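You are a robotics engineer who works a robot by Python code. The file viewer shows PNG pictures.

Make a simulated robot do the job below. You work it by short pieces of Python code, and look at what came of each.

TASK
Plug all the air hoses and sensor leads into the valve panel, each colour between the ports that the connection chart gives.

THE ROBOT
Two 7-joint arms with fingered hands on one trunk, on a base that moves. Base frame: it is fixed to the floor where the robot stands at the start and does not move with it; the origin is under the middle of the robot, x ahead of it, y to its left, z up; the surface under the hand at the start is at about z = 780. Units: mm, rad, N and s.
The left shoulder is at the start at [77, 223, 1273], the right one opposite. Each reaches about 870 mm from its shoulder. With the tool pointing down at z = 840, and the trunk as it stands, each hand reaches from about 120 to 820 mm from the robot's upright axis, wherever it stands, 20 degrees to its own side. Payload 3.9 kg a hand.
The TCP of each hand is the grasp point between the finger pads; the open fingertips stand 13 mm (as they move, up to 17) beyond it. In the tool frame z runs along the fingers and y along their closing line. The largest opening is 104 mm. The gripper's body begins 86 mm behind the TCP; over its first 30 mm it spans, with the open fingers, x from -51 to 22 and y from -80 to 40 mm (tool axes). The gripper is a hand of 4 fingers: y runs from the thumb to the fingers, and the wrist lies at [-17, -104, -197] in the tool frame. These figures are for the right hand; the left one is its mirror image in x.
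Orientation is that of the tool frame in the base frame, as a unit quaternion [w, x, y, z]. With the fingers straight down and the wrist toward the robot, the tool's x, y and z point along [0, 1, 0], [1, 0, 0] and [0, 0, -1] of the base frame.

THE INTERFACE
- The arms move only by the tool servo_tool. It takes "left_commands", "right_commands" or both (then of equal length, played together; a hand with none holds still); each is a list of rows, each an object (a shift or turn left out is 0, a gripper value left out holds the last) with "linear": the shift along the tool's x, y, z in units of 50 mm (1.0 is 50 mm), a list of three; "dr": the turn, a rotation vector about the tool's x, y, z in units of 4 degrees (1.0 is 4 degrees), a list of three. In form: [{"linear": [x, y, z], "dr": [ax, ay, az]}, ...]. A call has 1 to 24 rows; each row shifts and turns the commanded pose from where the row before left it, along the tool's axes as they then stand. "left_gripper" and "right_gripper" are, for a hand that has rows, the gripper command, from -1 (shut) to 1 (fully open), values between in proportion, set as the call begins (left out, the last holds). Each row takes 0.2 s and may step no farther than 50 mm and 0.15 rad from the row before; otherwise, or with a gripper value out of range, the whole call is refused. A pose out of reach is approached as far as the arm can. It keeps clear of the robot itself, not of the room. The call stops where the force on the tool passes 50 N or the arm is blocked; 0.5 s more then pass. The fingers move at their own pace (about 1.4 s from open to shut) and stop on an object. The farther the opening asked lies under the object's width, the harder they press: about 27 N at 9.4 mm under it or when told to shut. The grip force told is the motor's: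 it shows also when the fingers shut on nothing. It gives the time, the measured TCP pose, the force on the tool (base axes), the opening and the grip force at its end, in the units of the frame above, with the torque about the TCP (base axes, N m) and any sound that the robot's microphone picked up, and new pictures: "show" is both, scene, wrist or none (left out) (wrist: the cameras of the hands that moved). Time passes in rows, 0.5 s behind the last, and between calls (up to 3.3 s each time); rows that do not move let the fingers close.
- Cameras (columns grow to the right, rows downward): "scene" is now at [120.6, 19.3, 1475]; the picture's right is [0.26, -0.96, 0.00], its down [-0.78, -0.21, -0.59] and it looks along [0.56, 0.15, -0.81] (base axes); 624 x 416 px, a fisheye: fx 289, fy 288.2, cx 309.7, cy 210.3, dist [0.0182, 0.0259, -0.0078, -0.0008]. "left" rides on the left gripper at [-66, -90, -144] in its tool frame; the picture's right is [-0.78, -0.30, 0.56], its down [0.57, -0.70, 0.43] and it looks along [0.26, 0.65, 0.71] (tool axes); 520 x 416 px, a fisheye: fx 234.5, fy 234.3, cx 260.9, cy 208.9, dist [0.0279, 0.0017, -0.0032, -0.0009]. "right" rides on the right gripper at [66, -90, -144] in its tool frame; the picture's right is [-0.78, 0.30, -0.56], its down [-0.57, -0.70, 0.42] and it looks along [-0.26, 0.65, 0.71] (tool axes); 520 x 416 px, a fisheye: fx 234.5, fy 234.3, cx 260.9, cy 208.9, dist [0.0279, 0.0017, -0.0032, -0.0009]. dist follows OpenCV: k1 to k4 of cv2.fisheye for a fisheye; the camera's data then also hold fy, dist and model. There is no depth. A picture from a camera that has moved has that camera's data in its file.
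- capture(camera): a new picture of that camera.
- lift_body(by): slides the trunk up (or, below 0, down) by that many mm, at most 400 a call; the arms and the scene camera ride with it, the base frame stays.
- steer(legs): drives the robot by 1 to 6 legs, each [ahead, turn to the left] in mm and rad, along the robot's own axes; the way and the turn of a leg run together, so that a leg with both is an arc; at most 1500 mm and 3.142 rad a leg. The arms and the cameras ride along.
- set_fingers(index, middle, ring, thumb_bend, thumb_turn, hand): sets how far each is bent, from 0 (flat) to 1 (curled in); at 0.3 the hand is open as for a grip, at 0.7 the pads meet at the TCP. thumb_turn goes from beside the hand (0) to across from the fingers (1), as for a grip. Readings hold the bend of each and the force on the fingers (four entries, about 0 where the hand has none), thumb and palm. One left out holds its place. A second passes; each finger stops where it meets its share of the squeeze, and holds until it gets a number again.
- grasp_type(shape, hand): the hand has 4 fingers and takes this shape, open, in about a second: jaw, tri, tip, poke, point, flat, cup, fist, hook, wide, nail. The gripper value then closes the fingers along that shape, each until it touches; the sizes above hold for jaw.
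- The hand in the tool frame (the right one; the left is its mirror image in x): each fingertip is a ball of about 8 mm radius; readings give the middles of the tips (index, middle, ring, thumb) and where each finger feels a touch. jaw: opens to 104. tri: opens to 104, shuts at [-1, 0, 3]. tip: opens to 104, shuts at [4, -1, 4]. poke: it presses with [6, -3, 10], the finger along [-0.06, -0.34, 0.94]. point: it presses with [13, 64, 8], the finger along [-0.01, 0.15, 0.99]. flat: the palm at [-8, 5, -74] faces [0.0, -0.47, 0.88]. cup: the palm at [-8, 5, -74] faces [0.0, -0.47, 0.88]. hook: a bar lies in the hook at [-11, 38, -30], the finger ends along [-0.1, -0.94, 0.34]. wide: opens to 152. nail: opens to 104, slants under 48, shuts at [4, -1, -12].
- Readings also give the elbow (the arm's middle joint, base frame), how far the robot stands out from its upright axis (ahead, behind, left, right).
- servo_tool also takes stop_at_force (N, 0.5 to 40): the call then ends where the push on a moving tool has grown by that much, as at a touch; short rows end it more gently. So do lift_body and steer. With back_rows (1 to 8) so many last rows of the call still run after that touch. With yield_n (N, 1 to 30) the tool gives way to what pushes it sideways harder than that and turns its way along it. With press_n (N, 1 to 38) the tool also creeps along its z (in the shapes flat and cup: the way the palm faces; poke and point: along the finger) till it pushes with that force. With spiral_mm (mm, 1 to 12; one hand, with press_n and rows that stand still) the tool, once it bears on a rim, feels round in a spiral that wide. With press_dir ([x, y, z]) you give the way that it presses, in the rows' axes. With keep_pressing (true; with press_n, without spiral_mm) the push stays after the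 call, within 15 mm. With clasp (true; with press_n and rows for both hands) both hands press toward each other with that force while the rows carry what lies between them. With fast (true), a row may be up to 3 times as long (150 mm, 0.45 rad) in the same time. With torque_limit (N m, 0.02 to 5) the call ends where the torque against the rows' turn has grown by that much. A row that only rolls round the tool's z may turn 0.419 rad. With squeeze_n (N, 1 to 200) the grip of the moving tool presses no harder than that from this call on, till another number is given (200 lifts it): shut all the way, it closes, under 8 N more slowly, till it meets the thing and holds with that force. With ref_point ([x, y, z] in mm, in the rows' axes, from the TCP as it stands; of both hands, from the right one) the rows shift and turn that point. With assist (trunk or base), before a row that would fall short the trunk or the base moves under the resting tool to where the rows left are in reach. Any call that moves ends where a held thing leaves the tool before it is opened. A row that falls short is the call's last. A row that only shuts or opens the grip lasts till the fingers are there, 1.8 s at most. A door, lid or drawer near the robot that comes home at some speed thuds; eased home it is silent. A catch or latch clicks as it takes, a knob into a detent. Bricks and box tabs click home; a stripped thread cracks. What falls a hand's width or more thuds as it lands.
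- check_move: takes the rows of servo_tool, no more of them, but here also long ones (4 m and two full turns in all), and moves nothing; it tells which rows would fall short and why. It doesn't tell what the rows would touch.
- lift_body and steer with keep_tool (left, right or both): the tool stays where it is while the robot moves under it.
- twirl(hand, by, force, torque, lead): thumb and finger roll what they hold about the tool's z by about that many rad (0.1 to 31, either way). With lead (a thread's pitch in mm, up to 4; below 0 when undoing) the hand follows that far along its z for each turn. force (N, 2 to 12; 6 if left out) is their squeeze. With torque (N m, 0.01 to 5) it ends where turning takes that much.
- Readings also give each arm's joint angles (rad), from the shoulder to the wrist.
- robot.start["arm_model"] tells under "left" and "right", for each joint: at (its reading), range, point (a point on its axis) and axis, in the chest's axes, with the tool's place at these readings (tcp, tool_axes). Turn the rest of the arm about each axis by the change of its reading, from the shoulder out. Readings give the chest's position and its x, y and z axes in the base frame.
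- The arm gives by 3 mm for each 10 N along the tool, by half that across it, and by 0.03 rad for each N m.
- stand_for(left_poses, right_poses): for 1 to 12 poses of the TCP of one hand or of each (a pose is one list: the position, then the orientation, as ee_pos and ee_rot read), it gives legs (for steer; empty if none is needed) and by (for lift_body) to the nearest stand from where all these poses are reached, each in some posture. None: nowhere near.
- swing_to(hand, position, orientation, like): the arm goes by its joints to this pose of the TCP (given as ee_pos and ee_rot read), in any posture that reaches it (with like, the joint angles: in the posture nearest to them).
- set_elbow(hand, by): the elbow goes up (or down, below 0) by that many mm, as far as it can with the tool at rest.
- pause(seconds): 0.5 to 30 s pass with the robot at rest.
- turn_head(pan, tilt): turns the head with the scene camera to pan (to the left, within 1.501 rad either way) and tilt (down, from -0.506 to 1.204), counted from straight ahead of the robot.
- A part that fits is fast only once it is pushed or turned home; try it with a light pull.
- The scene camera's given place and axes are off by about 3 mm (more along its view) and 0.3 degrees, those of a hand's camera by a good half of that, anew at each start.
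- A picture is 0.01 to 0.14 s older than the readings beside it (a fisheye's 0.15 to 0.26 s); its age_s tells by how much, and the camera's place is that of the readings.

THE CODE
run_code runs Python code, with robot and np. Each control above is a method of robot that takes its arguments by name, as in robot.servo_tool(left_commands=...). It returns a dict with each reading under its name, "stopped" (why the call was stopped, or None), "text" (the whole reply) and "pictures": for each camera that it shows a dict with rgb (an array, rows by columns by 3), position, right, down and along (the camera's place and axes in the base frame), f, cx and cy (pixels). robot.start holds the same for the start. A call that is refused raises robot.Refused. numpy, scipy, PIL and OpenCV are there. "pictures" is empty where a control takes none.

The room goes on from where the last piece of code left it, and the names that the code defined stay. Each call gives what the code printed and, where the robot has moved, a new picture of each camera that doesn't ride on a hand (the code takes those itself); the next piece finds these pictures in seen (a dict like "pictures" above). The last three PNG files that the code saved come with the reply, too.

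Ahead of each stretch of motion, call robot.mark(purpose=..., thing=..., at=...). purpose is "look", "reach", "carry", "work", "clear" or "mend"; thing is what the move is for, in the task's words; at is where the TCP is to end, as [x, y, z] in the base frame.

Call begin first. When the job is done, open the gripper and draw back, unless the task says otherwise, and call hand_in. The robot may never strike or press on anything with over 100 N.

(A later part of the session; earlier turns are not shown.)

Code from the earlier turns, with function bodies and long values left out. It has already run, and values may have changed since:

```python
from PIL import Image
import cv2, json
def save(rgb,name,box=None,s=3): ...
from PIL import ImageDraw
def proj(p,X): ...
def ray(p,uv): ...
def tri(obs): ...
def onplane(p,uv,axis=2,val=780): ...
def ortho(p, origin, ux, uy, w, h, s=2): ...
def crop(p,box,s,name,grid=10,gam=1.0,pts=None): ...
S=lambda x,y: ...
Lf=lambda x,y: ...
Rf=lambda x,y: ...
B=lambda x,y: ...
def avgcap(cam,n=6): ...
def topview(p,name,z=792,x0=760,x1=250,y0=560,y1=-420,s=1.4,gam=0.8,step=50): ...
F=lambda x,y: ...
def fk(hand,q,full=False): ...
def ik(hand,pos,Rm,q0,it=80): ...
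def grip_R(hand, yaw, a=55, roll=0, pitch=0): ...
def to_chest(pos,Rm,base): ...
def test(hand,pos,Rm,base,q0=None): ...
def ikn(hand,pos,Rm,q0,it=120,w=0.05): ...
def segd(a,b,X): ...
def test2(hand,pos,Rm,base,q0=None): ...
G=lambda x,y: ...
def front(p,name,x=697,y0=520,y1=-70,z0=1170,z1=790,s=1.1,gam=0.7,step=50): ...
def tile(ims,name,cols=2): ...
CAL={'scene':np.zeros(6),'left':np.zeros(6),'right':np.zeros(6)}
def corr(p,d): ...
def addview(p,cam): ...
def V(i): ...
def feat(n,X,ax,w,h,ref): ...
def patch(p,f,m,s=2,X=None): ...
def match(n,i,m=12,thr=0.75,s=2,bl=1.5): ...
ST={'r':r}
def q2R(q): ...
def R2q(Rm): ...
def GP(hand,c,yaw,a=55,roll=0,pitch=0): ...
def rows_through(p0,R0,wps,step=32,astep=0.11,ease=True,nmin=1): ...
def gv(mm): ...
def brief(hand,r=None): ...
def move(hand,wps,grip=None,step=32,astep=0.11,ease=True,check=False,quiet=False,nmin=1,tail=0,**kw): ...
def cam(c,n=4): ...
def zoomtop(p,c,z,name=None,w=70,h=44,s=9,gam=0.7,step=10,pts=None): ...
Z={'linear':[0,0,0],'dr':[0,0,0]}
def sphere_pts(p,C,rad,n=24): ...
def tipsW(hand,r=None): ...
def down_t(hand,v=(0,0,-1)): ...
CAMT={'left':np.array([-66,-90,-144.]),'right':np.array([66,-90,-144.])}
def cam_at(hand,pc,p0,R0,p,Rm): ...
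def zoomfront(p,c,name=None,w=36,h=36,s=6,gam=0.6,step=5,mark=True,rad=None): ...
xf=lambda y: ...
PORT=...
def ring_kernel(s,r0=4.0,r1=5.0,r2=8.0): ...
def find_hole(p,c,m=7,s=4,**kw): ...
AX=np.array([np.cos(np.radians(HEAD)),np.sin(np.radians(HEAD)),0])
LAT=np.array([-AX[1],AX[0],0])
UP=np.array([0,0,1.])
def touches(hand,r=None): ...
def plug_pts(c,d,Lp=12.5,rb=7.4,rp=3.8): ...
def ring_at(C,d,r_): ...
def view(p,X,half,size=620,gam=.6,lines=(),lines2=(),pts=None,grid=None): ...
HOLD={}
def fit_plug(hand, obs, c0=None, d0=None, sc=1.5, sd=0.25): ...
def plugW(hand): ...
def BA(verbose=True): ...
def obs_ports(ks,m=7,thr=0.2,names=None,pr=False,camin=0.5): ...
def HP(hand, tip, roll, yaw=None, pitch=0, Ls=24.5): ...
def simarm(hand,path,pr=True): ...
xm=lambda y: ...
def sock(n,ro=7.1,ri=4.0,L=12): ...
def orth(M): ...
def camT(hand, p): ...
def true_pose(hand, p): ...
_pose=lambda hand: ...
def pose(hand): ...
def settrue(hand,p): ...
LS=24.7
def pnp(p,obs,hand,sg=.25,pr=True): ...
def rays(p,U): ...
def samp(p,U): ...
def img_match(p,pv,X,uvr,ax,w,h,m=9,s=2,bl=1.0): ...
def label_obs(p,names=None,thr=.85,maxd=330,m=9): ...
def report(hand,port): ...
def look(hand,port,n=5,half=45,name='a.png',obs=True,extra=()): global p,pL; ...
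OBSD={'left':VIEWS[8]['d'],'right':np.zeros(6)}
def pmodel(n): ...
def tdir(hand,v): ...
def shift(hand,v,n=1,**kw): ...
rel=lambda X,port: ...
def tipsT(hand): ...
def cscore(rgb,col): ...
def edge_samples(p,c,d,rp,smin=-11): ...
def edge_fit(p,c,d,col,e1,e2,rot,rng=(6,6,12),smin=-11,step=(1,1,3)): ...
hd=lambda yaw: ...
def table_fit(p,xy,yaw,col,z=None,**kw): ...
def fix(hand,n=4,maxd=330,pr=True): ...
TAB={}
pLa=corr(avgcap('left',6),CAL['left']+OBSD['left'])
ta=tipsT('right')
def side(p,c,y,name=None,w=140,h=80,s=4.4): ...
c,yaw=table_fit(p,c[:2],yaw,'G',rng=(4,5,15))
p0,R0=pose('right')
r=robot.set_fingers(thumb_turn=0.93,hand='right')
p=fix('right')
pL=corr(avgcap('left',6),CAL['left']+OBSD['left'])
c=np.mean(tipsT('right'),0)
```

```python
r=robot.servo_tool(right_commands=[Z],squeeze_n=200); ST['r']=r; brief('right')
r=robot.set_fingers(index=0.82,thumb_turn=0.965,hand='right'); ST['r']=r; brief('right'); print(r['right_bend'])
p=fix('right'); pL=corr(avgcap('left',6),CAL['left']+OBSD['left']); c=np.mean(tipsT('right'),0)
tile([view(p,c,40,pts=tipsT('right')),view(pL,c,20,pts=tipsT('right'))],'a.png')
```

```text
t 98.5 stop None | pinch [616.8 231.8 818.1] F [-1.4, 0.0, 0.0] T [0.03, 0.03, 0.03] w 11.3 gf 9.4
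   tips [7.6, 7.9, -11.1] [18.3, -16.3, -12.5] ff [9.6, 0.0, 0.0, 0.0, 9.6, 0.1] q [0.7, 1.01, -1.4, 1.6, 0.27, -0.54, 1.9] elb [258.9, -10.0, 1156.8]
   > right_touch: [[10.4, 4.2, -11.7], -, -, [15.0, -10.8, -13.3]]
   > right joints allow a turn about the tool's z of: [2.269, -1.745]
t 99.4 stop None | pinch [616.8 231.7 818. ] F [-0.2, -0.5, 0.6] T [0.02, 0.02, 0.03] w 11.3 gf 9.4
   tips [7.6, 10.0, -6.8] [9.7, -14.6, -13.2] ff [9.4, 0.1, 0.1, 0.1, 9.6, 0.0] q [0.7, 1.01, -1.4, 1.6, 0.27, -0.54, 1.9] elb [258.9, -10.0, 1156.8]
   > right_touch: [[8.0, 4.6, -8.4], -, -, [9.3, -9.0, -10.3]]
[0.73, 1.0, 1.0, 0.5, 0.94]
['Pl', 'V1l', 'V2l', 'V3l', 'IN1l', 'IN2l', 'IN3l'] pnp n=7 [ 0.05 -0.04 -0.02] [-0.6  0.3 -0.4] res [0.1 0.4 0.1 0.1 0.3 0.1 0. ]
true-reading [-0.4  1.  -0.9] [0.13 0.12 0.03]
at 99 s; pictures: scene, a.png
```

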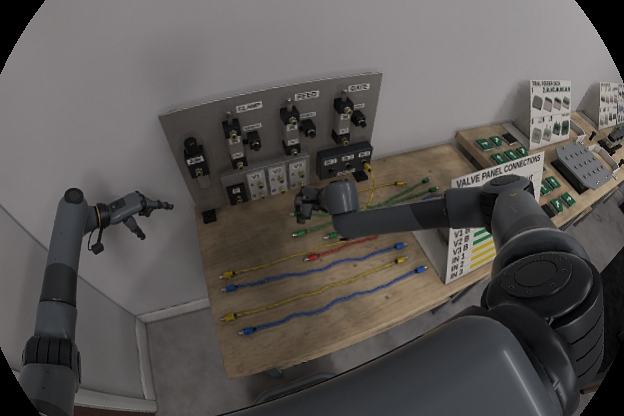

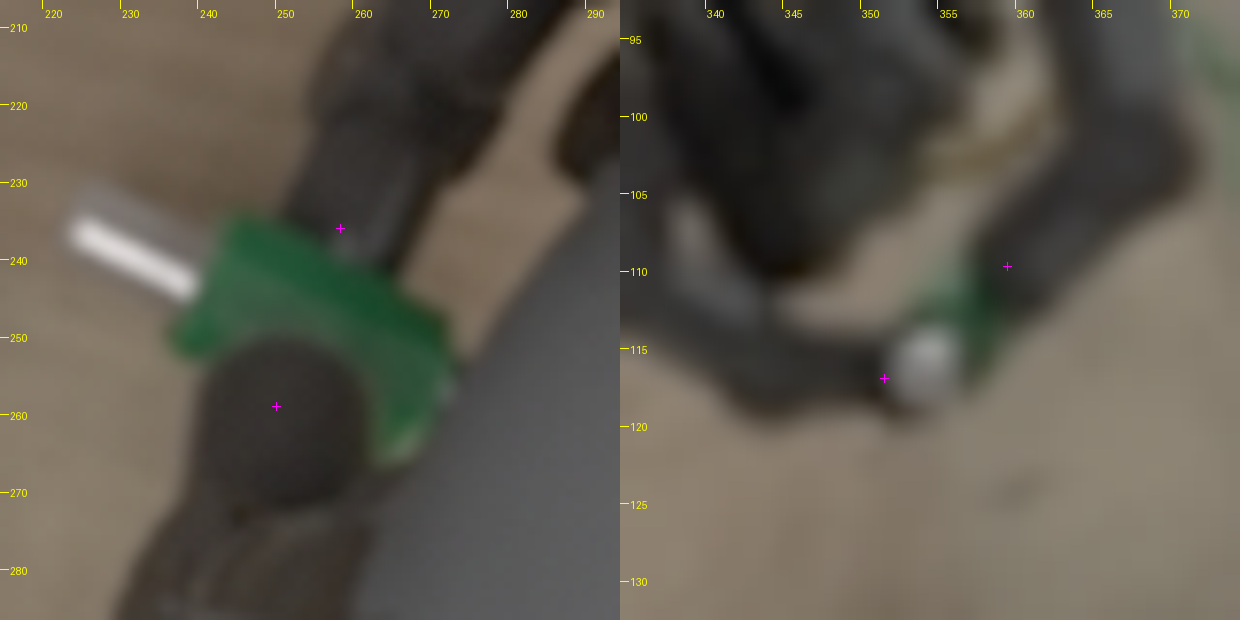

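```python
r=robot.set_fingers(index=0.92,thumb_bend=1.0,hand='right'); ST['r']=r; brief('right'); print(r['right_bend'])
p=fix('right'); pL=corr(avgcap('left',6),CAL['left']+OBSD['left']); c=np.mean(tipsT('right'),0)
tile([view(p,c,40,pts=tipsT('right')),view(pL,c,20,pts=tipsT('right'))],'a.png')
```

```text
t 100.3 stop None | pinch [616.8 231.7 818.1] F [0.3, 0.0, -1.0] T [-0.03, 0.01, -0.01] w 11.9 gf 7.9
   tips [8.2, 8.1, -9.0] [3.1, -18.3, -0.9] ff [7.7, 0.0, 0.0, 0.1, 7.6, 0.1] q [0.7, 1.01, -1.4, 1.6, 0.27, -0.54, 1.9] elb [258.9, -10.0, 1156.8]
   > right_touch: [[3.9, 3.1, -1.7], -, -, [3.5, -11.4, -0.5]]
[0.74, 1.0, 1.0, 0.5, 0.99]
['Pl', 'V1l', 'V2l', 'V3l', 'IN1l', 'IN2l', 'IN3l'] pnp n=7 [ 0.05 -0.05 -0.02] [-0.6  0.3 -0.5] res [0.1 0.4 0.1 0.1 0.2 0.1 0.1]
true-reading [-0.4  1.  -0.9] [0.13 0.12 0.04]
at 100 s; pictures: scene, a.png
```

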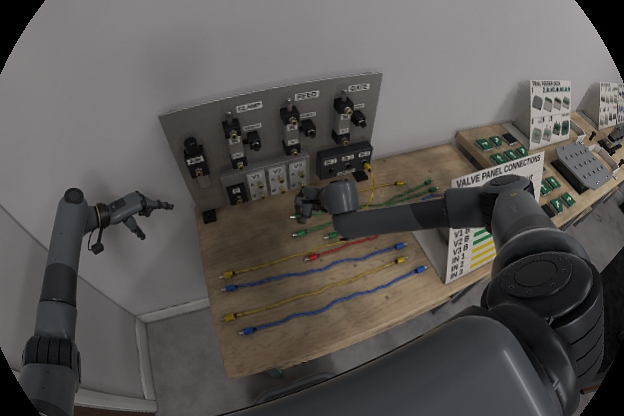

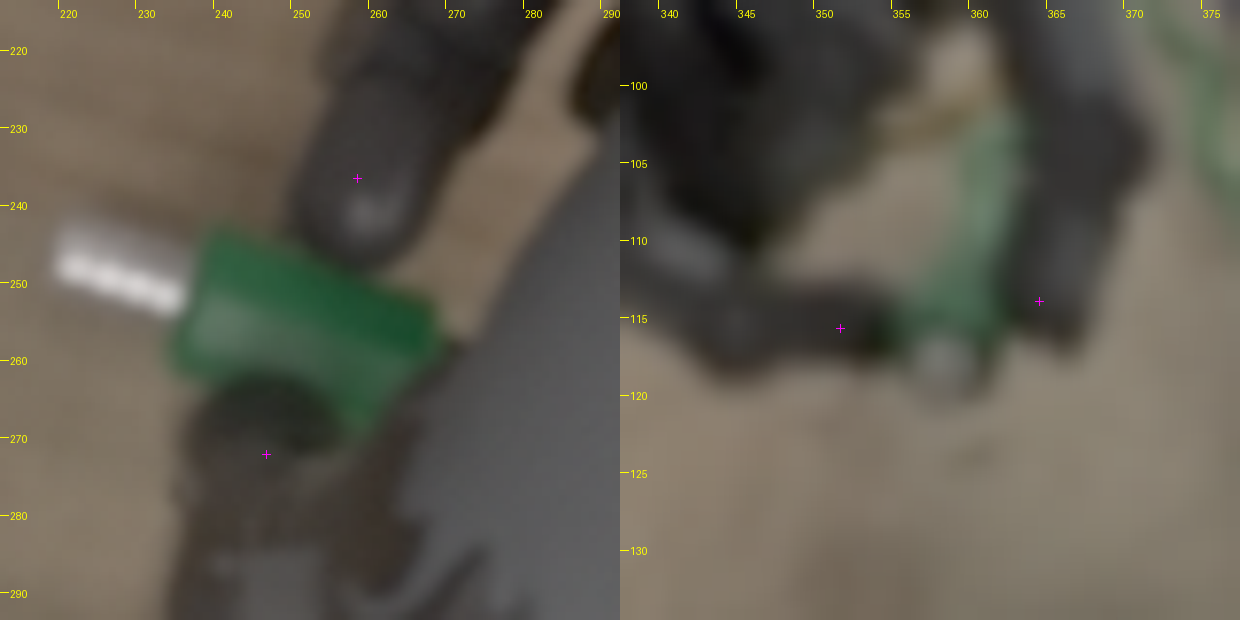

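```python
robot.mark(purpose='mend',thing='grip on the green plug',at=[616,229,795])
p0,R0=pose('right')
r=move('right',[(p0+[0,0,-10],R0)],step=4,grip=0,tail=3,squeeze_n=200); print(r['right_shape'],r['right_bend'])
p=fix('right'); pL=corr(avgcap('left',6),CAL['left']+OBSD['left']); c=np.mean(tipsT('right'),0)
tile([view(p,c,40,pts=tipsT('right')),view(pL,c,20,pts=tipsT('right'))],'a.png')
```

```text
t 102.5 stop None | pinch [615.4 232.3 807.9] F [-0.8, 0.1, -0.3] T [-0.03, -0.03, -0.01] w 15.4 gf 0.1
   tips [7.7, 3.0, -12.6] [0.7, -28.7, -13.2] ff [0.0, 0.0, 0.0, 0.1, 0.0, 0.0] q [0.69, 0.99, -1.39, 1.57, 0.25, -0.52, 1.9] elb [260.5, -6.6, 1149.1]
   > right joints allow a turn about the tool's z of: [2.269, -1.745]
   err [-1.  -0.4  0.7] [-0.1 -0.1 -0. ]
nail [0.76, 0.93, 0.95, 0.43, 1.0]
['Pl', 'V1l', 'V2l', 'V3l', 'IN1l', 'IN2l', 'IN3l'] pnp n=7 [ 0.07 -0.08 -0.01] [-1.6 -0.1 -0.7] res [0.1 0.3 0.1 0.1 0.3 0.  0.1]
true-reading [1.6 0.1 0.1] [ 0.13 -0.    0.06]
at 103 s; pictures: scene, a.png
```

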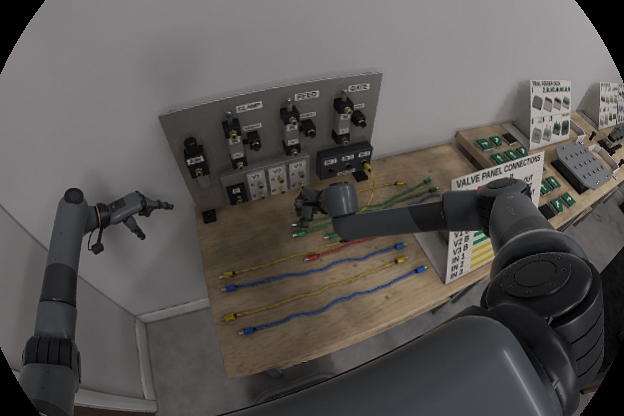

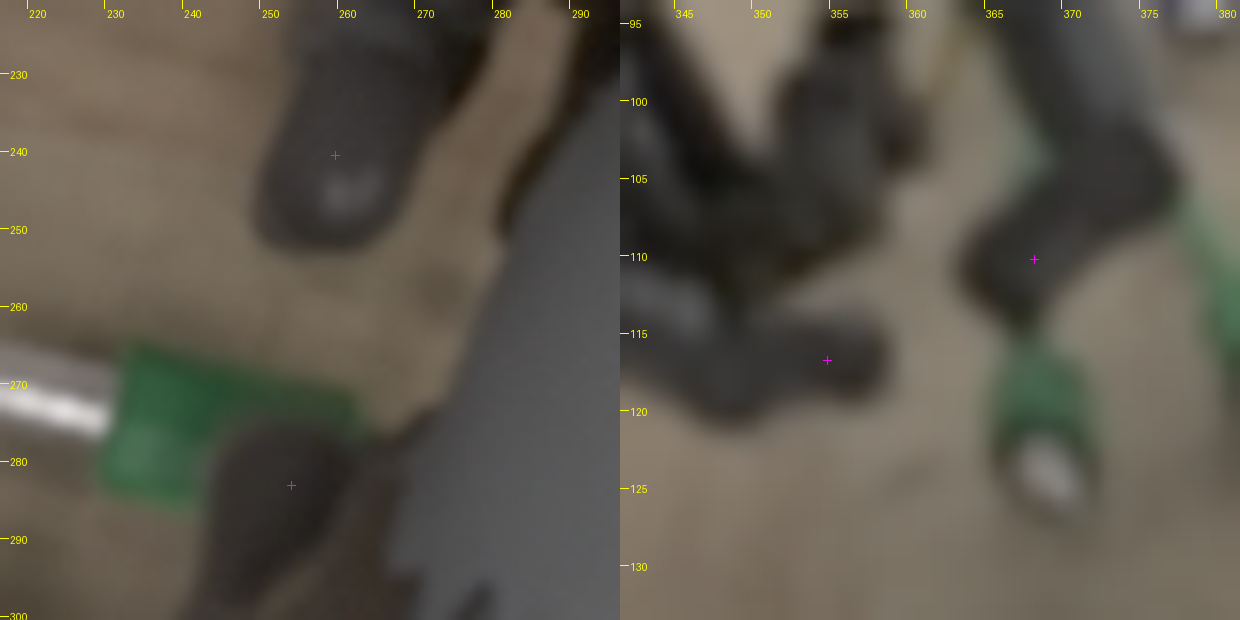

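```python
c,yaw=table_fit(p,(603,236),90,'G',rng=(8,8,15),smin=0); c2,yaw2=table_fit(p,TAB['G2L'][0][:2],88,'G')
print(np.round(tipsT('right'),1))
tile([zoomtop(p,[595,225],789,w=130,h=130,s=4.8),side(pL,[595],236)],'a.png')
```

```text
plug [599.5 238.4 789. ] yaw 81.1 score 25.0 [ 2.4  3.5 -8.9]
plug [567.2 247.8 789. ] yaw 89.4 score 28.6 [0.4 2.  1.4]
[[622.4 233.4 809. ]
 [590.  235.1 808.8]]
at 103 s; pictures: a.png
```

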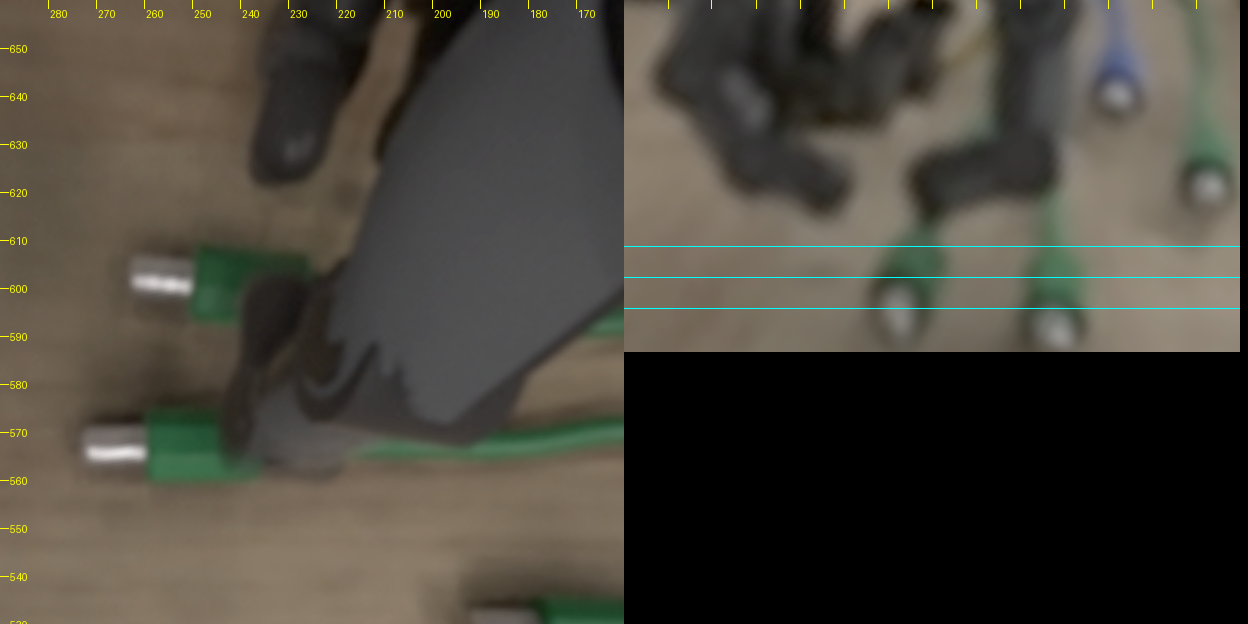

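```python
c=np.array([600,237.5,789.])
r=move('right',[GP('right',c+[-1,-1,14],86,70,12),GP('right',c+[0,-1,4.5],86,70,12)],step=4,astep=.05,grip=26,stop_at_force=4)
print(np.round(tipsW('right'),1))
r=move('right',[GP('right',c+[20,-3,4.5],86,70,12),GP('right',c+[28,-4,3.5],86,68,4)],step=5,astep=.05,stop_at_force=5)
p=fix('right'); print(np.round(tipsT('right'),1))
c,yaw=table_fit(p,(622,234),80,'G',rng=(8,8,21))
pL=corr(avgcap('left',6),CAL['left']+OBSD['left'])
tile([view(p,c,50,lines=plug_pts(c,hd(yaw),Lp=LS-12),pts=tipsT('right')),side(pL,c,c[1])],'a.png')
```

```text
t 105.5 stop None | pinch [600.4 235.5 794.6] F [0.9, 1.0, 2.9] T [-0.01, 0.12, -0.04] w 26.0 gf 0.1
   tips [8.8, 19.8, -12.4] [0.8, -22.0, -13.2] ff [0.0, 0.0, 0.0, 0.1, 3.3, 0.0] q [0.89, 0.97, -1.57, 1.57, 0.72, -0.6, 1.68] elb [290.0, 3.5, 1179.9]
   > right_touch: [-, -, -, [-2.9, -29.2, -7.4]]
   > right joints allow a turn about the tool's z of: [1.745, -1.571]
   err [ 0.4 -1.1  1.1] [-0.2  0.1  0.1]
[[621.9 233.2 789.8]
 [580.7 236.6 799.7]]
t 107.7 stop None | pinch [625.5 234.4 790.5] F [-1.2, -0.7, 1.9] T [-0.01, -0.04, 0.0] w 26.1 gf 0.1
   tips [8.8, 20.2, -11.3] [0.8, -22.0, -13.2] ff [1.9, 0.0, 0.0, 0.1, 0.2, 0.1] q [0.78, 0.93, -1.47, 1.47, 0.47, -0.51, 1.78] elb [282.3, 9.1, 1153.0]
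   > right_touch: [[5.4, 24.7, -5.1], -, -, -]
   > right joints allow a turn about the tool's z of: [1.745, -1.396]
   err [-2.5  0.8 -2. ] [-0.2 -0.2  0.2]
['Pl', 'V3l', 'IN1l', 'IN2l'] pnp n=4 [ 0.   -0.12  0.06] [0.7 0.2 0.8] res [0.1 0.1 0.2 0.1]
true-reading [ 2.3  0.7 -0. ] [0.19 0.05 0.07]
[[650.1 233.1 787.7]
 [607.5 236.  792.7]]
plug [620.9 235.7 789. ] yaw 74.4 score 25.0 [ 1.5  1.4 -5.6]
at 108 s; pictures: scene, a.png
```

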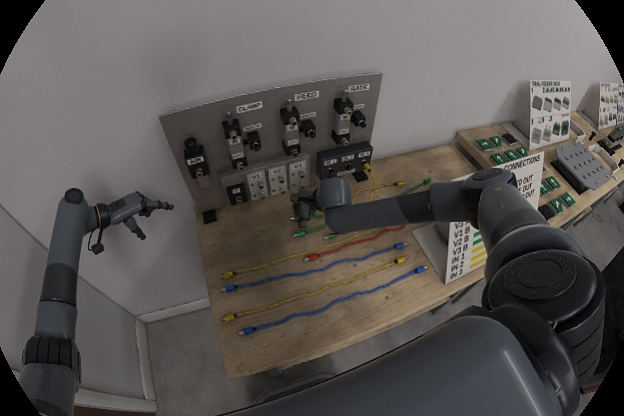

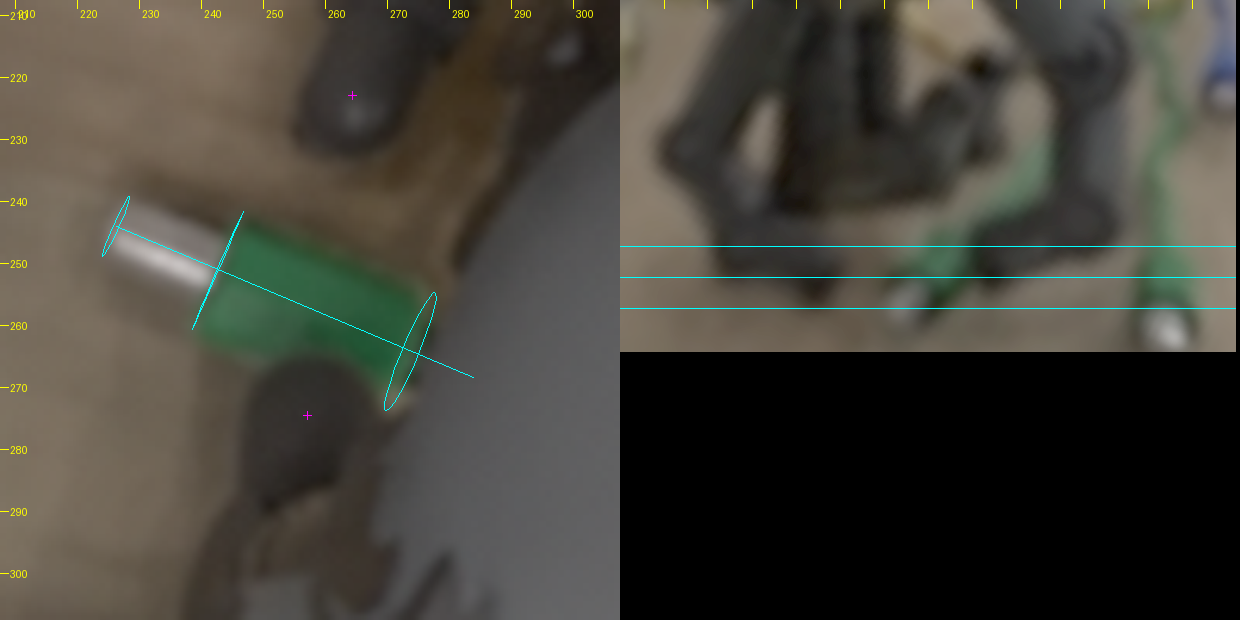

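```python
robot.mark(purpose='reach',thing='green hose, left plug',at=[623,233,777])
r=move('right',[GP('right',c-1*hd(yaw)+[1,0,1.0],yaw+2,68,-1)],step=3,astep=.05,quiet=True)
r=robot.servo_tool(right_commands=[Z]*2,press_n=3,press_dir=tdir('right',-UP)); ST['r']=r; brief('right')
r=robot.servo_tool(right_commands=[Z]*3,right_gripper=-1,squeeze_n=200); ST['r']=r; brief('right')
p=fix('right'); print(np.round(tipsT('right'),1))
c,yaw=table_fit(p,c[:2],yaw,'G',rng=(4,5,18)); im1=view(p,c,40,lines=plug_pts(c,hd(yaw),Lp=LS-12),pts=tipsT('right'))
robot.mark(purpose='carry',thing='green hose, to V3 B',at=[668,198,835])
p0,R0=pose('right')
r=move('right',[(p0+[-8,-3,30],R0)],step=10)
p=fix('right'); c=np.mean(tipsT('right'),0)
tile([im1,view(p,c,40,pts=tipsT('right'))],'a.png')
```

```text
t 109.9 stop None | pinch [620.5 234.6 789.3] F [0.0, -1.5, 2.8] T [-0.01, 0.01, 0.01] w 26.8 gf 0.1
   tips [9.1, 20.1, -12.4] [0.8, -22.0, -13.2] ff [2.3, 0.1, 0.0, 0.0, 1.2, 0.0] q [0.64, 0.9, -1.35, 1.51, 0.16, -0.65, 2.06] elb [253.7, 6.7, 1123.3]
   > right_touch: [[3.8, 15.8, -3.6], -, -, [-4.6, -14.4, -6.3]]
   > right joints allow a turn about the tool's z of: [2.094, -1.92]
t 111.1 stop None | pinch [619.4 234.1 789.6] F [-1.2, 0.2, 3.1] T [-0.03, 0.01, 0.0] w 11.8 gf 27.3
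   tips [8.8, 9.6, -11.9] [0.6, -16.8, -13.7] ff [2.9, 0.0, 0.0, 0.0, 6.3, 0.0] q [0.64, 0.9, -1.35, 1.51, 0.16, -0.65, 2.06] elb [253.7, 6.7, 1123.3]
   > right_touch: [[7.4, 4.6, -11.8], -, -, [-1.2, -10.6, -10.3]]
   > right joints allow a turn about the tool's z of: [2.094, -1.92]
['Pl', 'V3l', 'IN1l', 'IN2l', 'IN3l'] pnp n=5 [ 0.02 -0.05 -0.01] [-0.4 -0.4 -0.1] res [0.  0.1 0.3 0.  0.1]
true-reading [ 0.9  1.  -0.6] [ 0.02 -0.06  0.09]
[[632.4 233.6 789.3]
 [604.9 237.2 789.5]]
plug [617.4 236.6 789. ] yaw 76.8 score 24.8 [-0.1  3.6  2.4]
t 112.7 stop None | pinch [612.5 231.7 816.1] F [-0.5, -0.8, -0.4] T [0.02, 0.03, -0.01] w 6.5 gf 12.6
   tips [8.2, 9.4, -10.3] [-1.6, -15.2, -14.2] ff [12.0, 0.1, 0.0, 0.0, 12.0, 0.1] q [0.64, 0.98, -1.34, 1.64, 0.2, -0.71, 2.04] elb [252.4, -8.4, 1142.2]
   > right_touch: [[6.0, 3.6, -11.3], -, -, [0.3, -10.0, -12.5]]
   > right joints allow a turn about the tool's z of: [2.443, -2.094]
   err [ 0.2 -0.4 -2.9] [ 0.   0.2 -0.1]
['Pl', 'V1l', 'V2l', 'V3l', 'IN1l', 'IN2l', 'IN3l'] pnp n=7 [ 0.06 -0.13 -0.03] [-1.1  0.2 -0.7] res [0.1 0.3 0.1 0.1 0.3 0.  0.1]
true-reading [0.3 0.5 1. ] [-0.02 -0.11 -0.01]
at 113 s; pictures: scene, a.png
```

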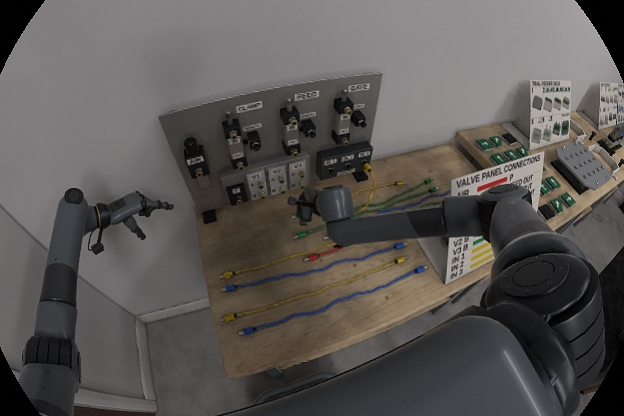

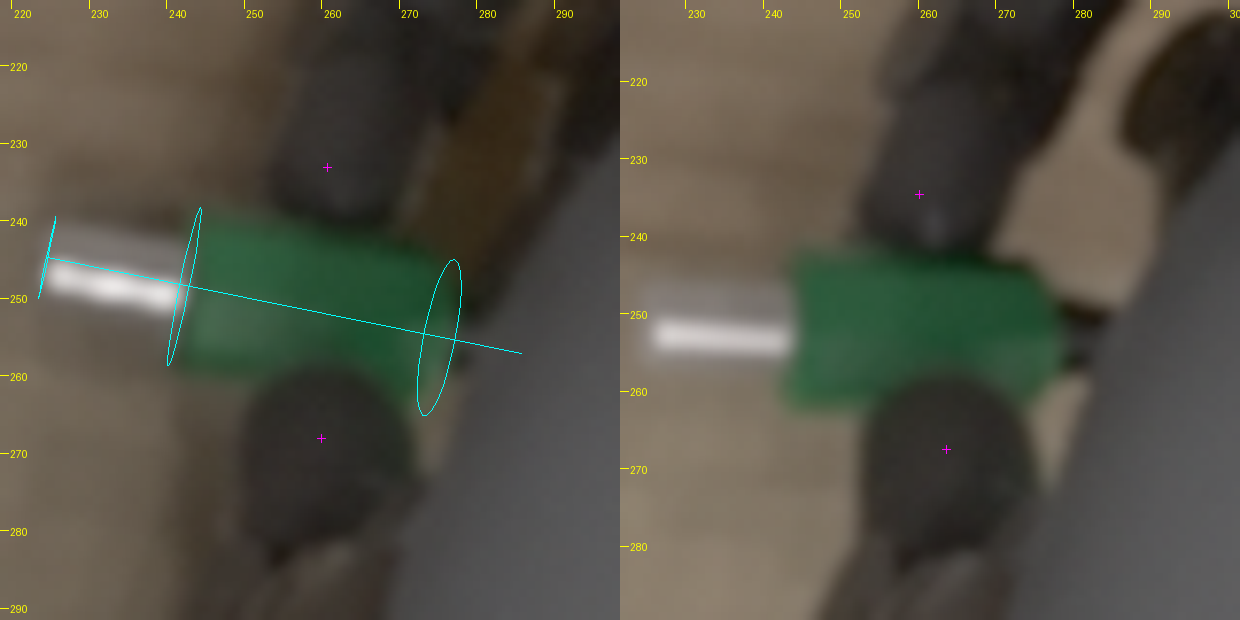

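```python
r=robot.set_fingers(thumb_turn=0.96,hand='right'); ST['r']=r; brief('right'); print(r['right_bend'])
def hand_fit(hand,p,col,a=70,rng=(5,5,18),dz=0):
    p0,R0=pose(hand); t=touches(hand); ft=np.array(ST['r'][hand+'_fingertips']); ct=(t[0]+t[3])/4+(ft[0]+ft[3])/4
    sg=1 if hand=='right' else -1; y=(ft[0]-ft[3]); y[2]=0; y/=np.linalg.norm(y)
    d=np.sin(np.radians(a))*sg*np.cross(y,[0,0,1])+np.cos(np.radians(a))*np.array([0,0,1.])
    c=p0+R0@ct; d=R0@d; v=c-p['position']; v/=np.linalg.norm(v); n=np.cross(d,v); n/=np.linalg.norm(n)
    c,d,sc,x=edge_fit(p,c+dz*v,d,col,d,n,R0[:,2],rng=rng,smin=-6)
    HOLD[hand]=(R0.T@(c-p0),R0.T@d); dt=HOLD[hand][1]
    print('hold c',HOLD[hand][0].round(1),'d',dt.round(3),'a %.1f kappa %.1f score %.1f'%(np.degrees(np.arccos(dt[2])),np.degrees(np.arctan2(-dt[1],abs(dt[0]))),sc),x.round(1),'pitch %.1f'%np.degrees(np.arcsin(d[2])))
    return c,d
p=fix('right'); c,d=hand_fit('right',p,'G',68)
pL=corr(avgcap('left',8),CAL['left']+OBSD['left'])
tile([view(p,c+5*d,40,lines=plug_pts(c,d,Lp=LS-12),pts=tipsT('right')),view(pL,c,16,lines=plug_pts(c,d,Lp=LS-12),pts=tipsT('right'))],'a.png')
```

```text
t 113.7 stop None | pinch [612.5 231.8 816.2] F [-0.6, 0.8, -0.9] T [0.0, -0.03, 0.04] w 8.5 gf 8.8
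   tips [8.5, 6.9, -12.3] [15.2, -15.4, -12.9] ff [8.4, 0.0, 0.0, 0.1, 8.2, 0.0] q [0.64, 0.98, -1.34, 1.64, 0.2, -0.71, 2.04] elb [250.2, -9.9, 1142.6]
   > right_touch: [[9.9, 2.9, -11.7], -, -, [13.5, -10.3, -11.5]]
[0.75, 1.0, 1.0, 0.5, 0.9]
['Pl', 'V1l', 'V2l', 'V3l', 'IN1l', 'IN2l', 'IN3l'] pnp n=7 [ 0.07 -0.13 -0.04] [-1.1  0.1 -0.7] res [0.1 0.3 0.1 0.1 0.3 0.  0.1]
true-reading [0.6 0.6 1. ] [-0.04 -0.15  0.04]
hold c [ 11.2  -5.8 -11.3] d [0.85  0.371 0.375] a 68.0 kappa -23.6 score 14.9 [-0.7  2.   6.9] pitch -3.2
at 114 s; pictures: scene, a.png
```

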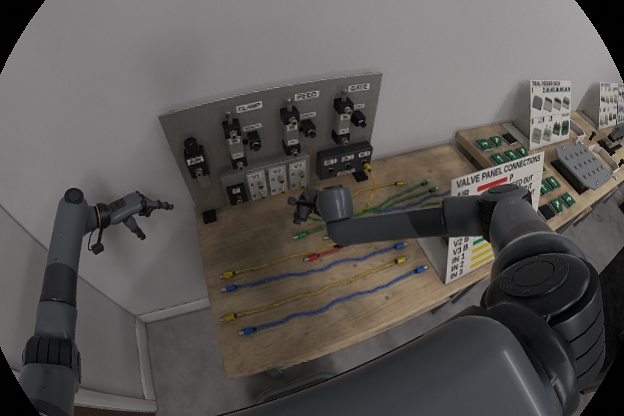

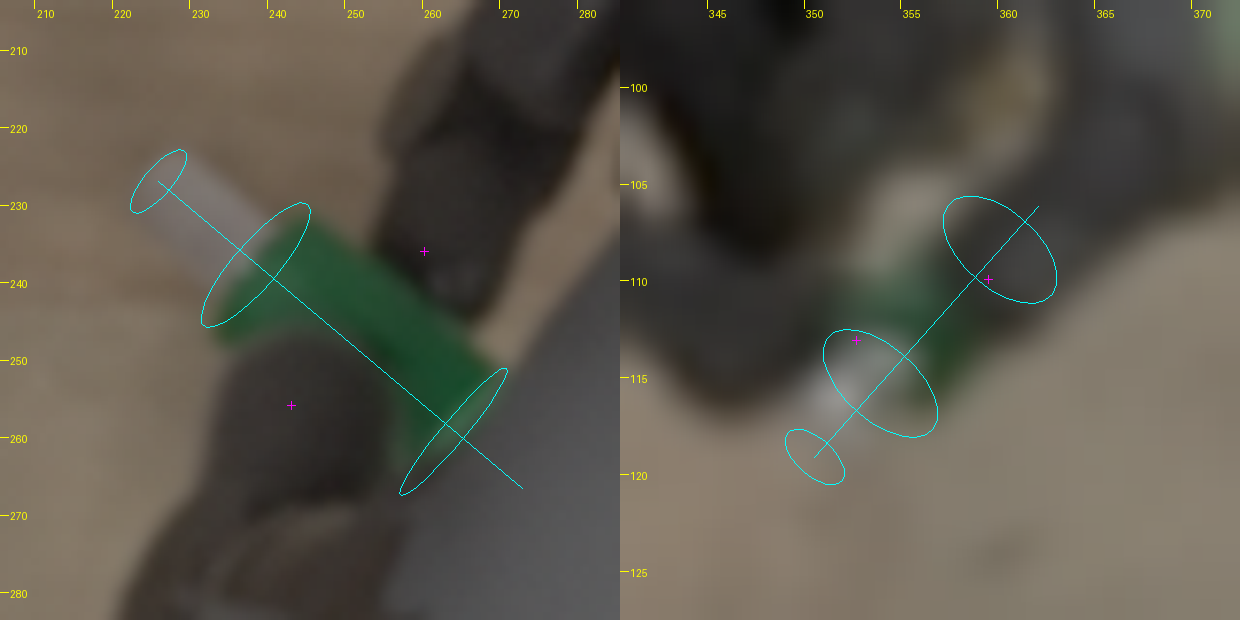

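```python
OBS={'left':8}
def observer(oc,n=8,pr=True):
    q=dict(V(OBS[oc])); ref=q['rgb']; q['rgb']=avgcap(oc,n)['rgb']
    u0,v0,u1,v1=OBSBOX[oc]; a=np.float32(np.mean(ref,-1)[v0:v1,u0:u1]); b=np.float32(np.mean(q['rgb'],-1)[v0:v1,u0:u1])
    try:
        _,Wm=cv2.findTransformECC(a,b,np.eye(2,3,dtype=np.float32),cv2.MOTION_TRANSLATION); sh=Wm[:,2]
    except Exception as e: sh=np.zeros(2); print('ecc failed')
    q['cx']+=float(sh[0]); q['cy']+=float(sh[1])
    if pr: print('observer shift',sh.round(2))
    return q
OBSBOX={'left':(170,50,300,180)}
pL=observer('left')
p,(c,d)=p,hand_fit('right',p,'G',79)
tile([view(p,c+5*d,40,lines=plug_pts(c,d,Lp=LS-12),pts=tipsT('right')),view(pL,c,16,lines=plug_pts(c,d,Lp=LS-12),pts=tipsT('right'))],'b.png')
for roll in (0,15):
    T=HP('right',PORT['V3B']-25*AX,roll,Ls=LS); print(roll,'cam',(T[0]+T[1]@CAMT['right']+38*AX).round())
    simarm('right',move('right',[T],check=True))
```

```text
observer shift [ 0.15 -0.35]
hold c [ 10.9  -5.9 -11.2] d [0.949 0.25  0.191] a 79.0 kappa -14.7 score 15.3 [-1.2  2.  -2. ] pitch 9.2
0 cam [677. 287. 989.]
11 every row is in reach
right fingertips at the last pose, as now bent (base frame): [[629.0, 185.0, 848.0], [600.0, 189.0, 888.0], [581.0, 186.0, 891.0], [631.0, 208.0, 850.0]]
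  sim: maxerr 0.000 minchart 99 endchart 122 margin 0.41 q [ 0.73  0.71 -1.2   1.52  0.4  -1.6   2.46] elb [ 295.   56. 1113.] wrist [ 547.  282. 1024.]
15 cam [ 676.  247. 1007.]
11 every row is in reach
right fingertips at the last pose, as now bent (base frame): [[629.0, 186.0, 844.0], [600.0, 179.0, 884.0], [580.0, 175.0, 886.0], [631.0, 207.0, 853.0]]
  sim: maxerr 0.000 minchart 98 endchart 110 margin 0.52 q [ 0.7   0.83 -1.15  1.62  0.57 -1.38  2.48] elb [ 280.   23. 1128.] wrist [ 545.  233. 1038.]
at 114 s; pictures: scene, b.png
```

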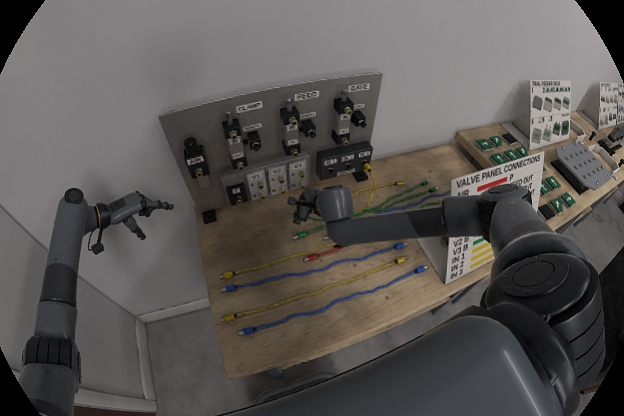

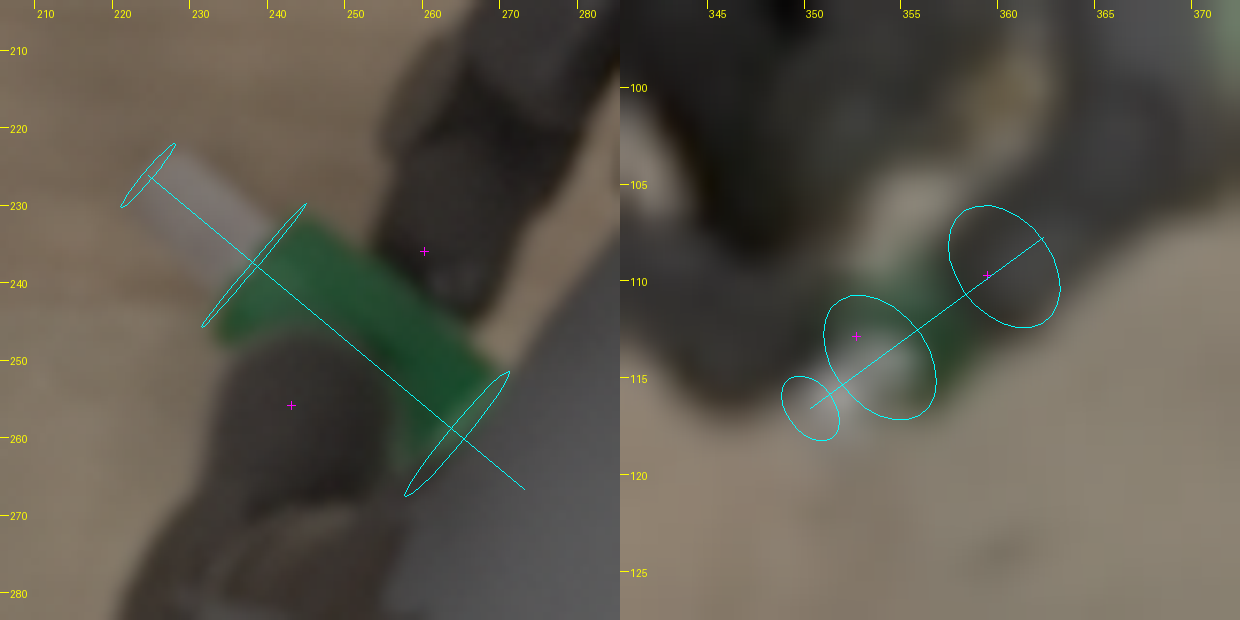

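```python
ROLL=4
T=HP('right',PORT['V3B']-14*AX,ROLL,Ls=LS)
r=move('right',[HP('right',PORT['V3B']-32*AX+8*LAT,ROLL,yaw=10,Ls=LS),T],step=22,astep=.1)
def look2(hand,port,col,a=None,refit=True,name='a.png',half=42,n=6):
    global p,pL
    p=fix(hand,n)
    if refit: hand_fit(hand,p,col,a or np.degrees(np.arccos(HOLD[hand][1][2])),rng=(4,4,12))
    c,d=plugW(hand); report(hand,port); oc='left' if hand=='right' else 'right'
    ims=[view(p,c+15*d,half,lines=plug_pts(c,d,Lp=LS-12),lines2=pmodel(port)[:1],gam=.5)]
    if oc in OBS:
        pL=observer(oc); hw=int(np.clip(234*36/np.linalg.norm(pL['position']-c),12,40))
        ims.append(view(pL,c+18*d,hw,lines=[np.array([c-12*d,c+LS*d]),plug_pts(c,d,Lp=LS-12)[2]],lines2=pmodel(port)[:1]))
    tile(ims,name)
look2('right','V3B','G')
```

```text
t 116.9 stop None | pinch [635.4 192.5 847.7] F [0.6, -0.5, -0.3] T [-0.02, 0.0, 0.03] w 8.2 gf 9.6
   tips [8.5, 6.9, -12.3] [15.2, -15.4, -12.9] ff [9.4, 0.0, 0.0, 0.1, 9.5, 0.0] q [0.75, 0.73, -1.2, 1.5, 0.47, -1.52, 2.46] elb [297.7, 50.8, 1121.0]
   > right_touch: [[9.4, 2.0, -11.8], -, -, [13.3, -12.5, -12.3]]
   > right joints allow a turn about the tool's z of: [1.396, -3.665]
   err [-1.4 -1.9  0.6] [-0.1  0.1  0. ]
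['V2l', 'V3l', 'IN1l', 'IN2l', 'IN3l', 'k1'] pnp n=6 [-0.12 -0.02  0.07] [ 0.7 -0.1  1.3] res [0.1 0.1 0.3 0.2 0.1 0.2]
true-reading [-0.2 -0.7 -1. ] [-0.    0.09 -0.05]
hold c [ 11.1  -6.1 -11.6] d [0.955 0.228 0.191] a 79.0 kappa -13.4 score 11.0 [-0.7  1.4 -3.3] pitch -0.1
tip rel. mouth: along -15.3 left -1.9 up 0.0 | yaw 1.2 pitch -0.1
observer shift [ 0.23 -0.28]
at 122 s; pictures: scene, a.png
```

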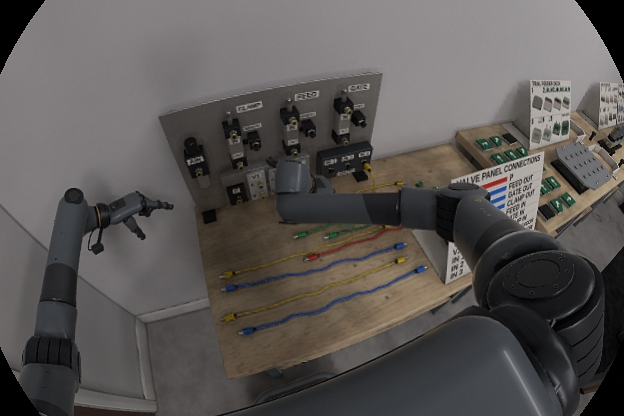

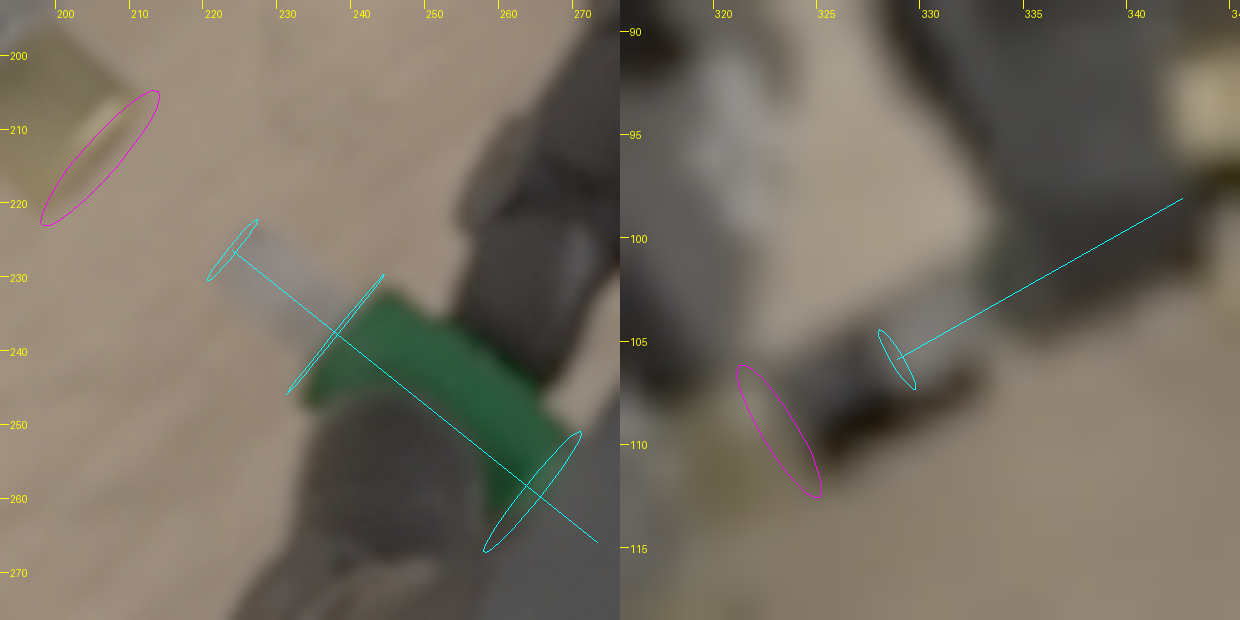

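```python
robot.mark(purpose='work',thing='green plug into V3 B',at=[668,195,835])
def enter(hand,port,roll,off=(0,0),depth=6.5,f=3.5):
    o=off[0]*LAT+off[1]*UP
    r=move(hand,[HP(hand,PORT[port]+o-3*AX,roll,Ls=LS)],step=4,astep=.03,ease=False,quiet=True)
    return move(hand,[HP(hand,PORT[port]+o+depth*AX,roll,Ls=LS)],step=1.5,astep=.03,ease=False,stop_at_force=f)
r=enter('right','V3B',ROLL)
look2('right','V3B','G',refit=False)
```

```text
t 124.4 stop stopped in row 4 (right hand): the force on the tool changed by as much as was asked; the commanded pose now lies on the row's line, as far along as the tool got | pinch [650.7 195.6 846.7] F [-0.7, 0.0, -0.7] T [-0.03, -0.02, 0.03] w 9.2 gf 11.6
   tips [7.9, 7.9, -11.7] [15.4, -16.0, -12.6] ff [11.2, 0.0, 0.0, 0.0, 11.1, 0.1] q [0.78, 0.68, -1.19, 1.42, 0.48, -1.52, 2.44] elb [306.3, 66.3, 1118.7]
   > right_touch: [[8.7, 3.7, -12.5], -, -, [13.9, -10.9, -12.9]]
   > right joints allow a turn about the tool's z of: [1.396, -3.316]
   > stopped in row 4 (right hand): the force on the tool changed by as much as was asked; the commanded pose now lies on the row's line, as far along as the tool got
   err [-6.2  1.8  0.1] [-0.2  0.1 -0.1]
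['V2l', 'IN1l', 'IN2l', 'IN3l'] pnp n=4 [-0.05  0.01  0.03] [ 0.2 -0.7  1.1] res [0.  0.1 0.1 0.3]
true-reading [ 0.6 -1.7 -1. ] [-0.01 -0.14 -0.03]
tip rel. mouth: along 0.8 left -0.1 up -1.0 | yaw -0.1 pitch 0.0
observer shift [ 0.05 -0.42]
at 124 s; pictures: scene, a.png
```

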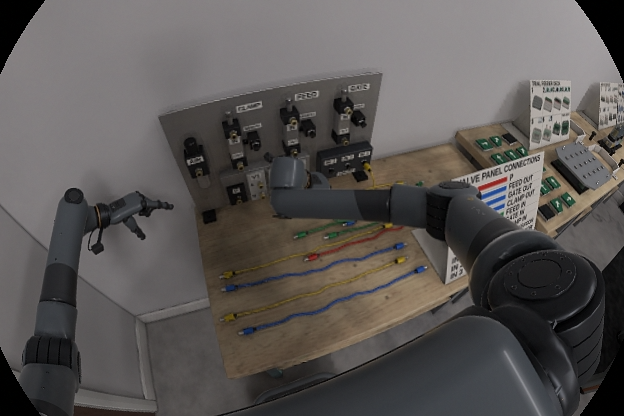

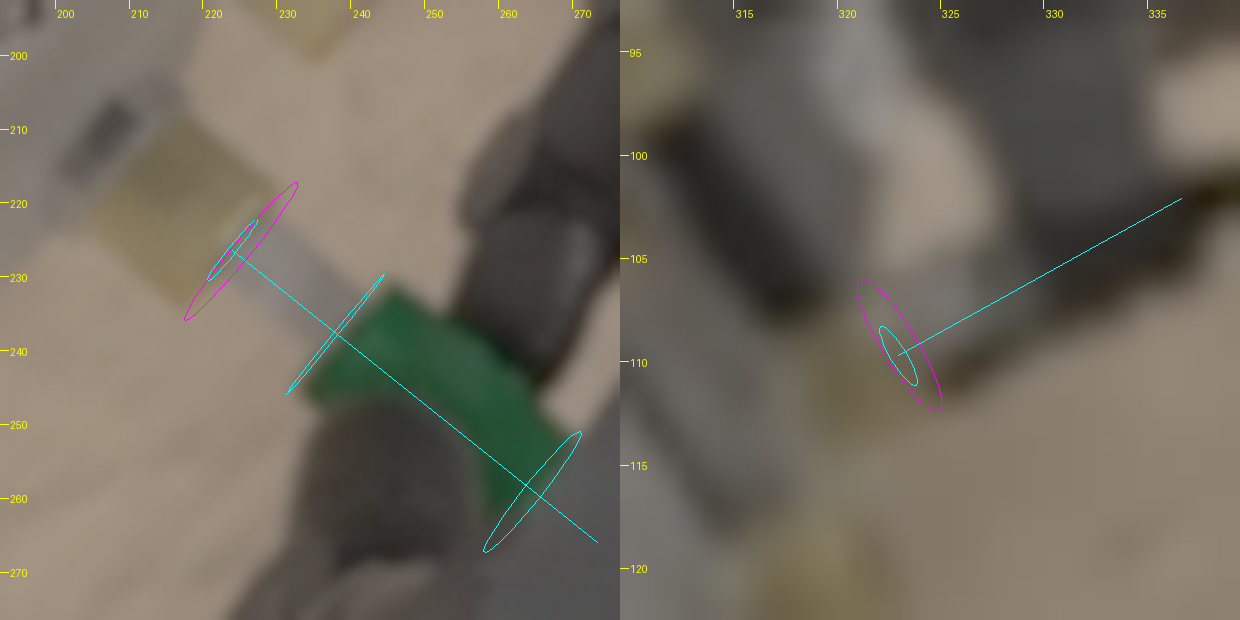

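```python
def spiral(hand,f=4,w=3.5):
    r=robot.servo_tool(**{hand+'_commands':[Z]*2},press_n=f,press_dir=tdir(hand,AX),spiral_mm=w); ST['r']=r; brief(hand); return r
r=spiral('right')
look2('right','V3B','G',refit=False)
```

```text
t 141.0 stop None | pinch [653.2 194.1 843.6] F [-0.9, 1.6, -1.0] T [-0.04, 0.0, 0.05] w 9.9 gf 11.2
   tips [7.4, 8.6, -10.7] [13.6, -15.9, -13.0] ff [10.5, 0.0, 0.0, 0.0, 12.0, 0.0] q [0.76, 0.67, -1.17, 1.4, 0.44, -1.51, 2.42] elb [301.8, 66.3, 1114.7]
   > right_touch: [[9.0, 3.0, -12.5], -, -, [13.0, -11.4, -12.5]]
   > right joints allow a turn about the tool's z of: [1.396, -3.316]
   > the right tool went since the first touch: [2.7, -2.1, -2.4]
['V2l', 'IN1l', 'IN2l', 'IN3l'] pnp n=4 [-0.1  -0.03  0.02] [ 1.  -0.4  0.9] res [0.  0.1 0.1 0.3]
true-reading [-0.2 -2.2 -0. ] [ 0.   -0.07 -0.13]
tip rel. mouth: along 2.5 left -1.7 up -2.8 | yaw 0.6 pitch 0.6
observer shift [ 0.17 -0.43]
at 141 s; pictures: scene, a.png
```

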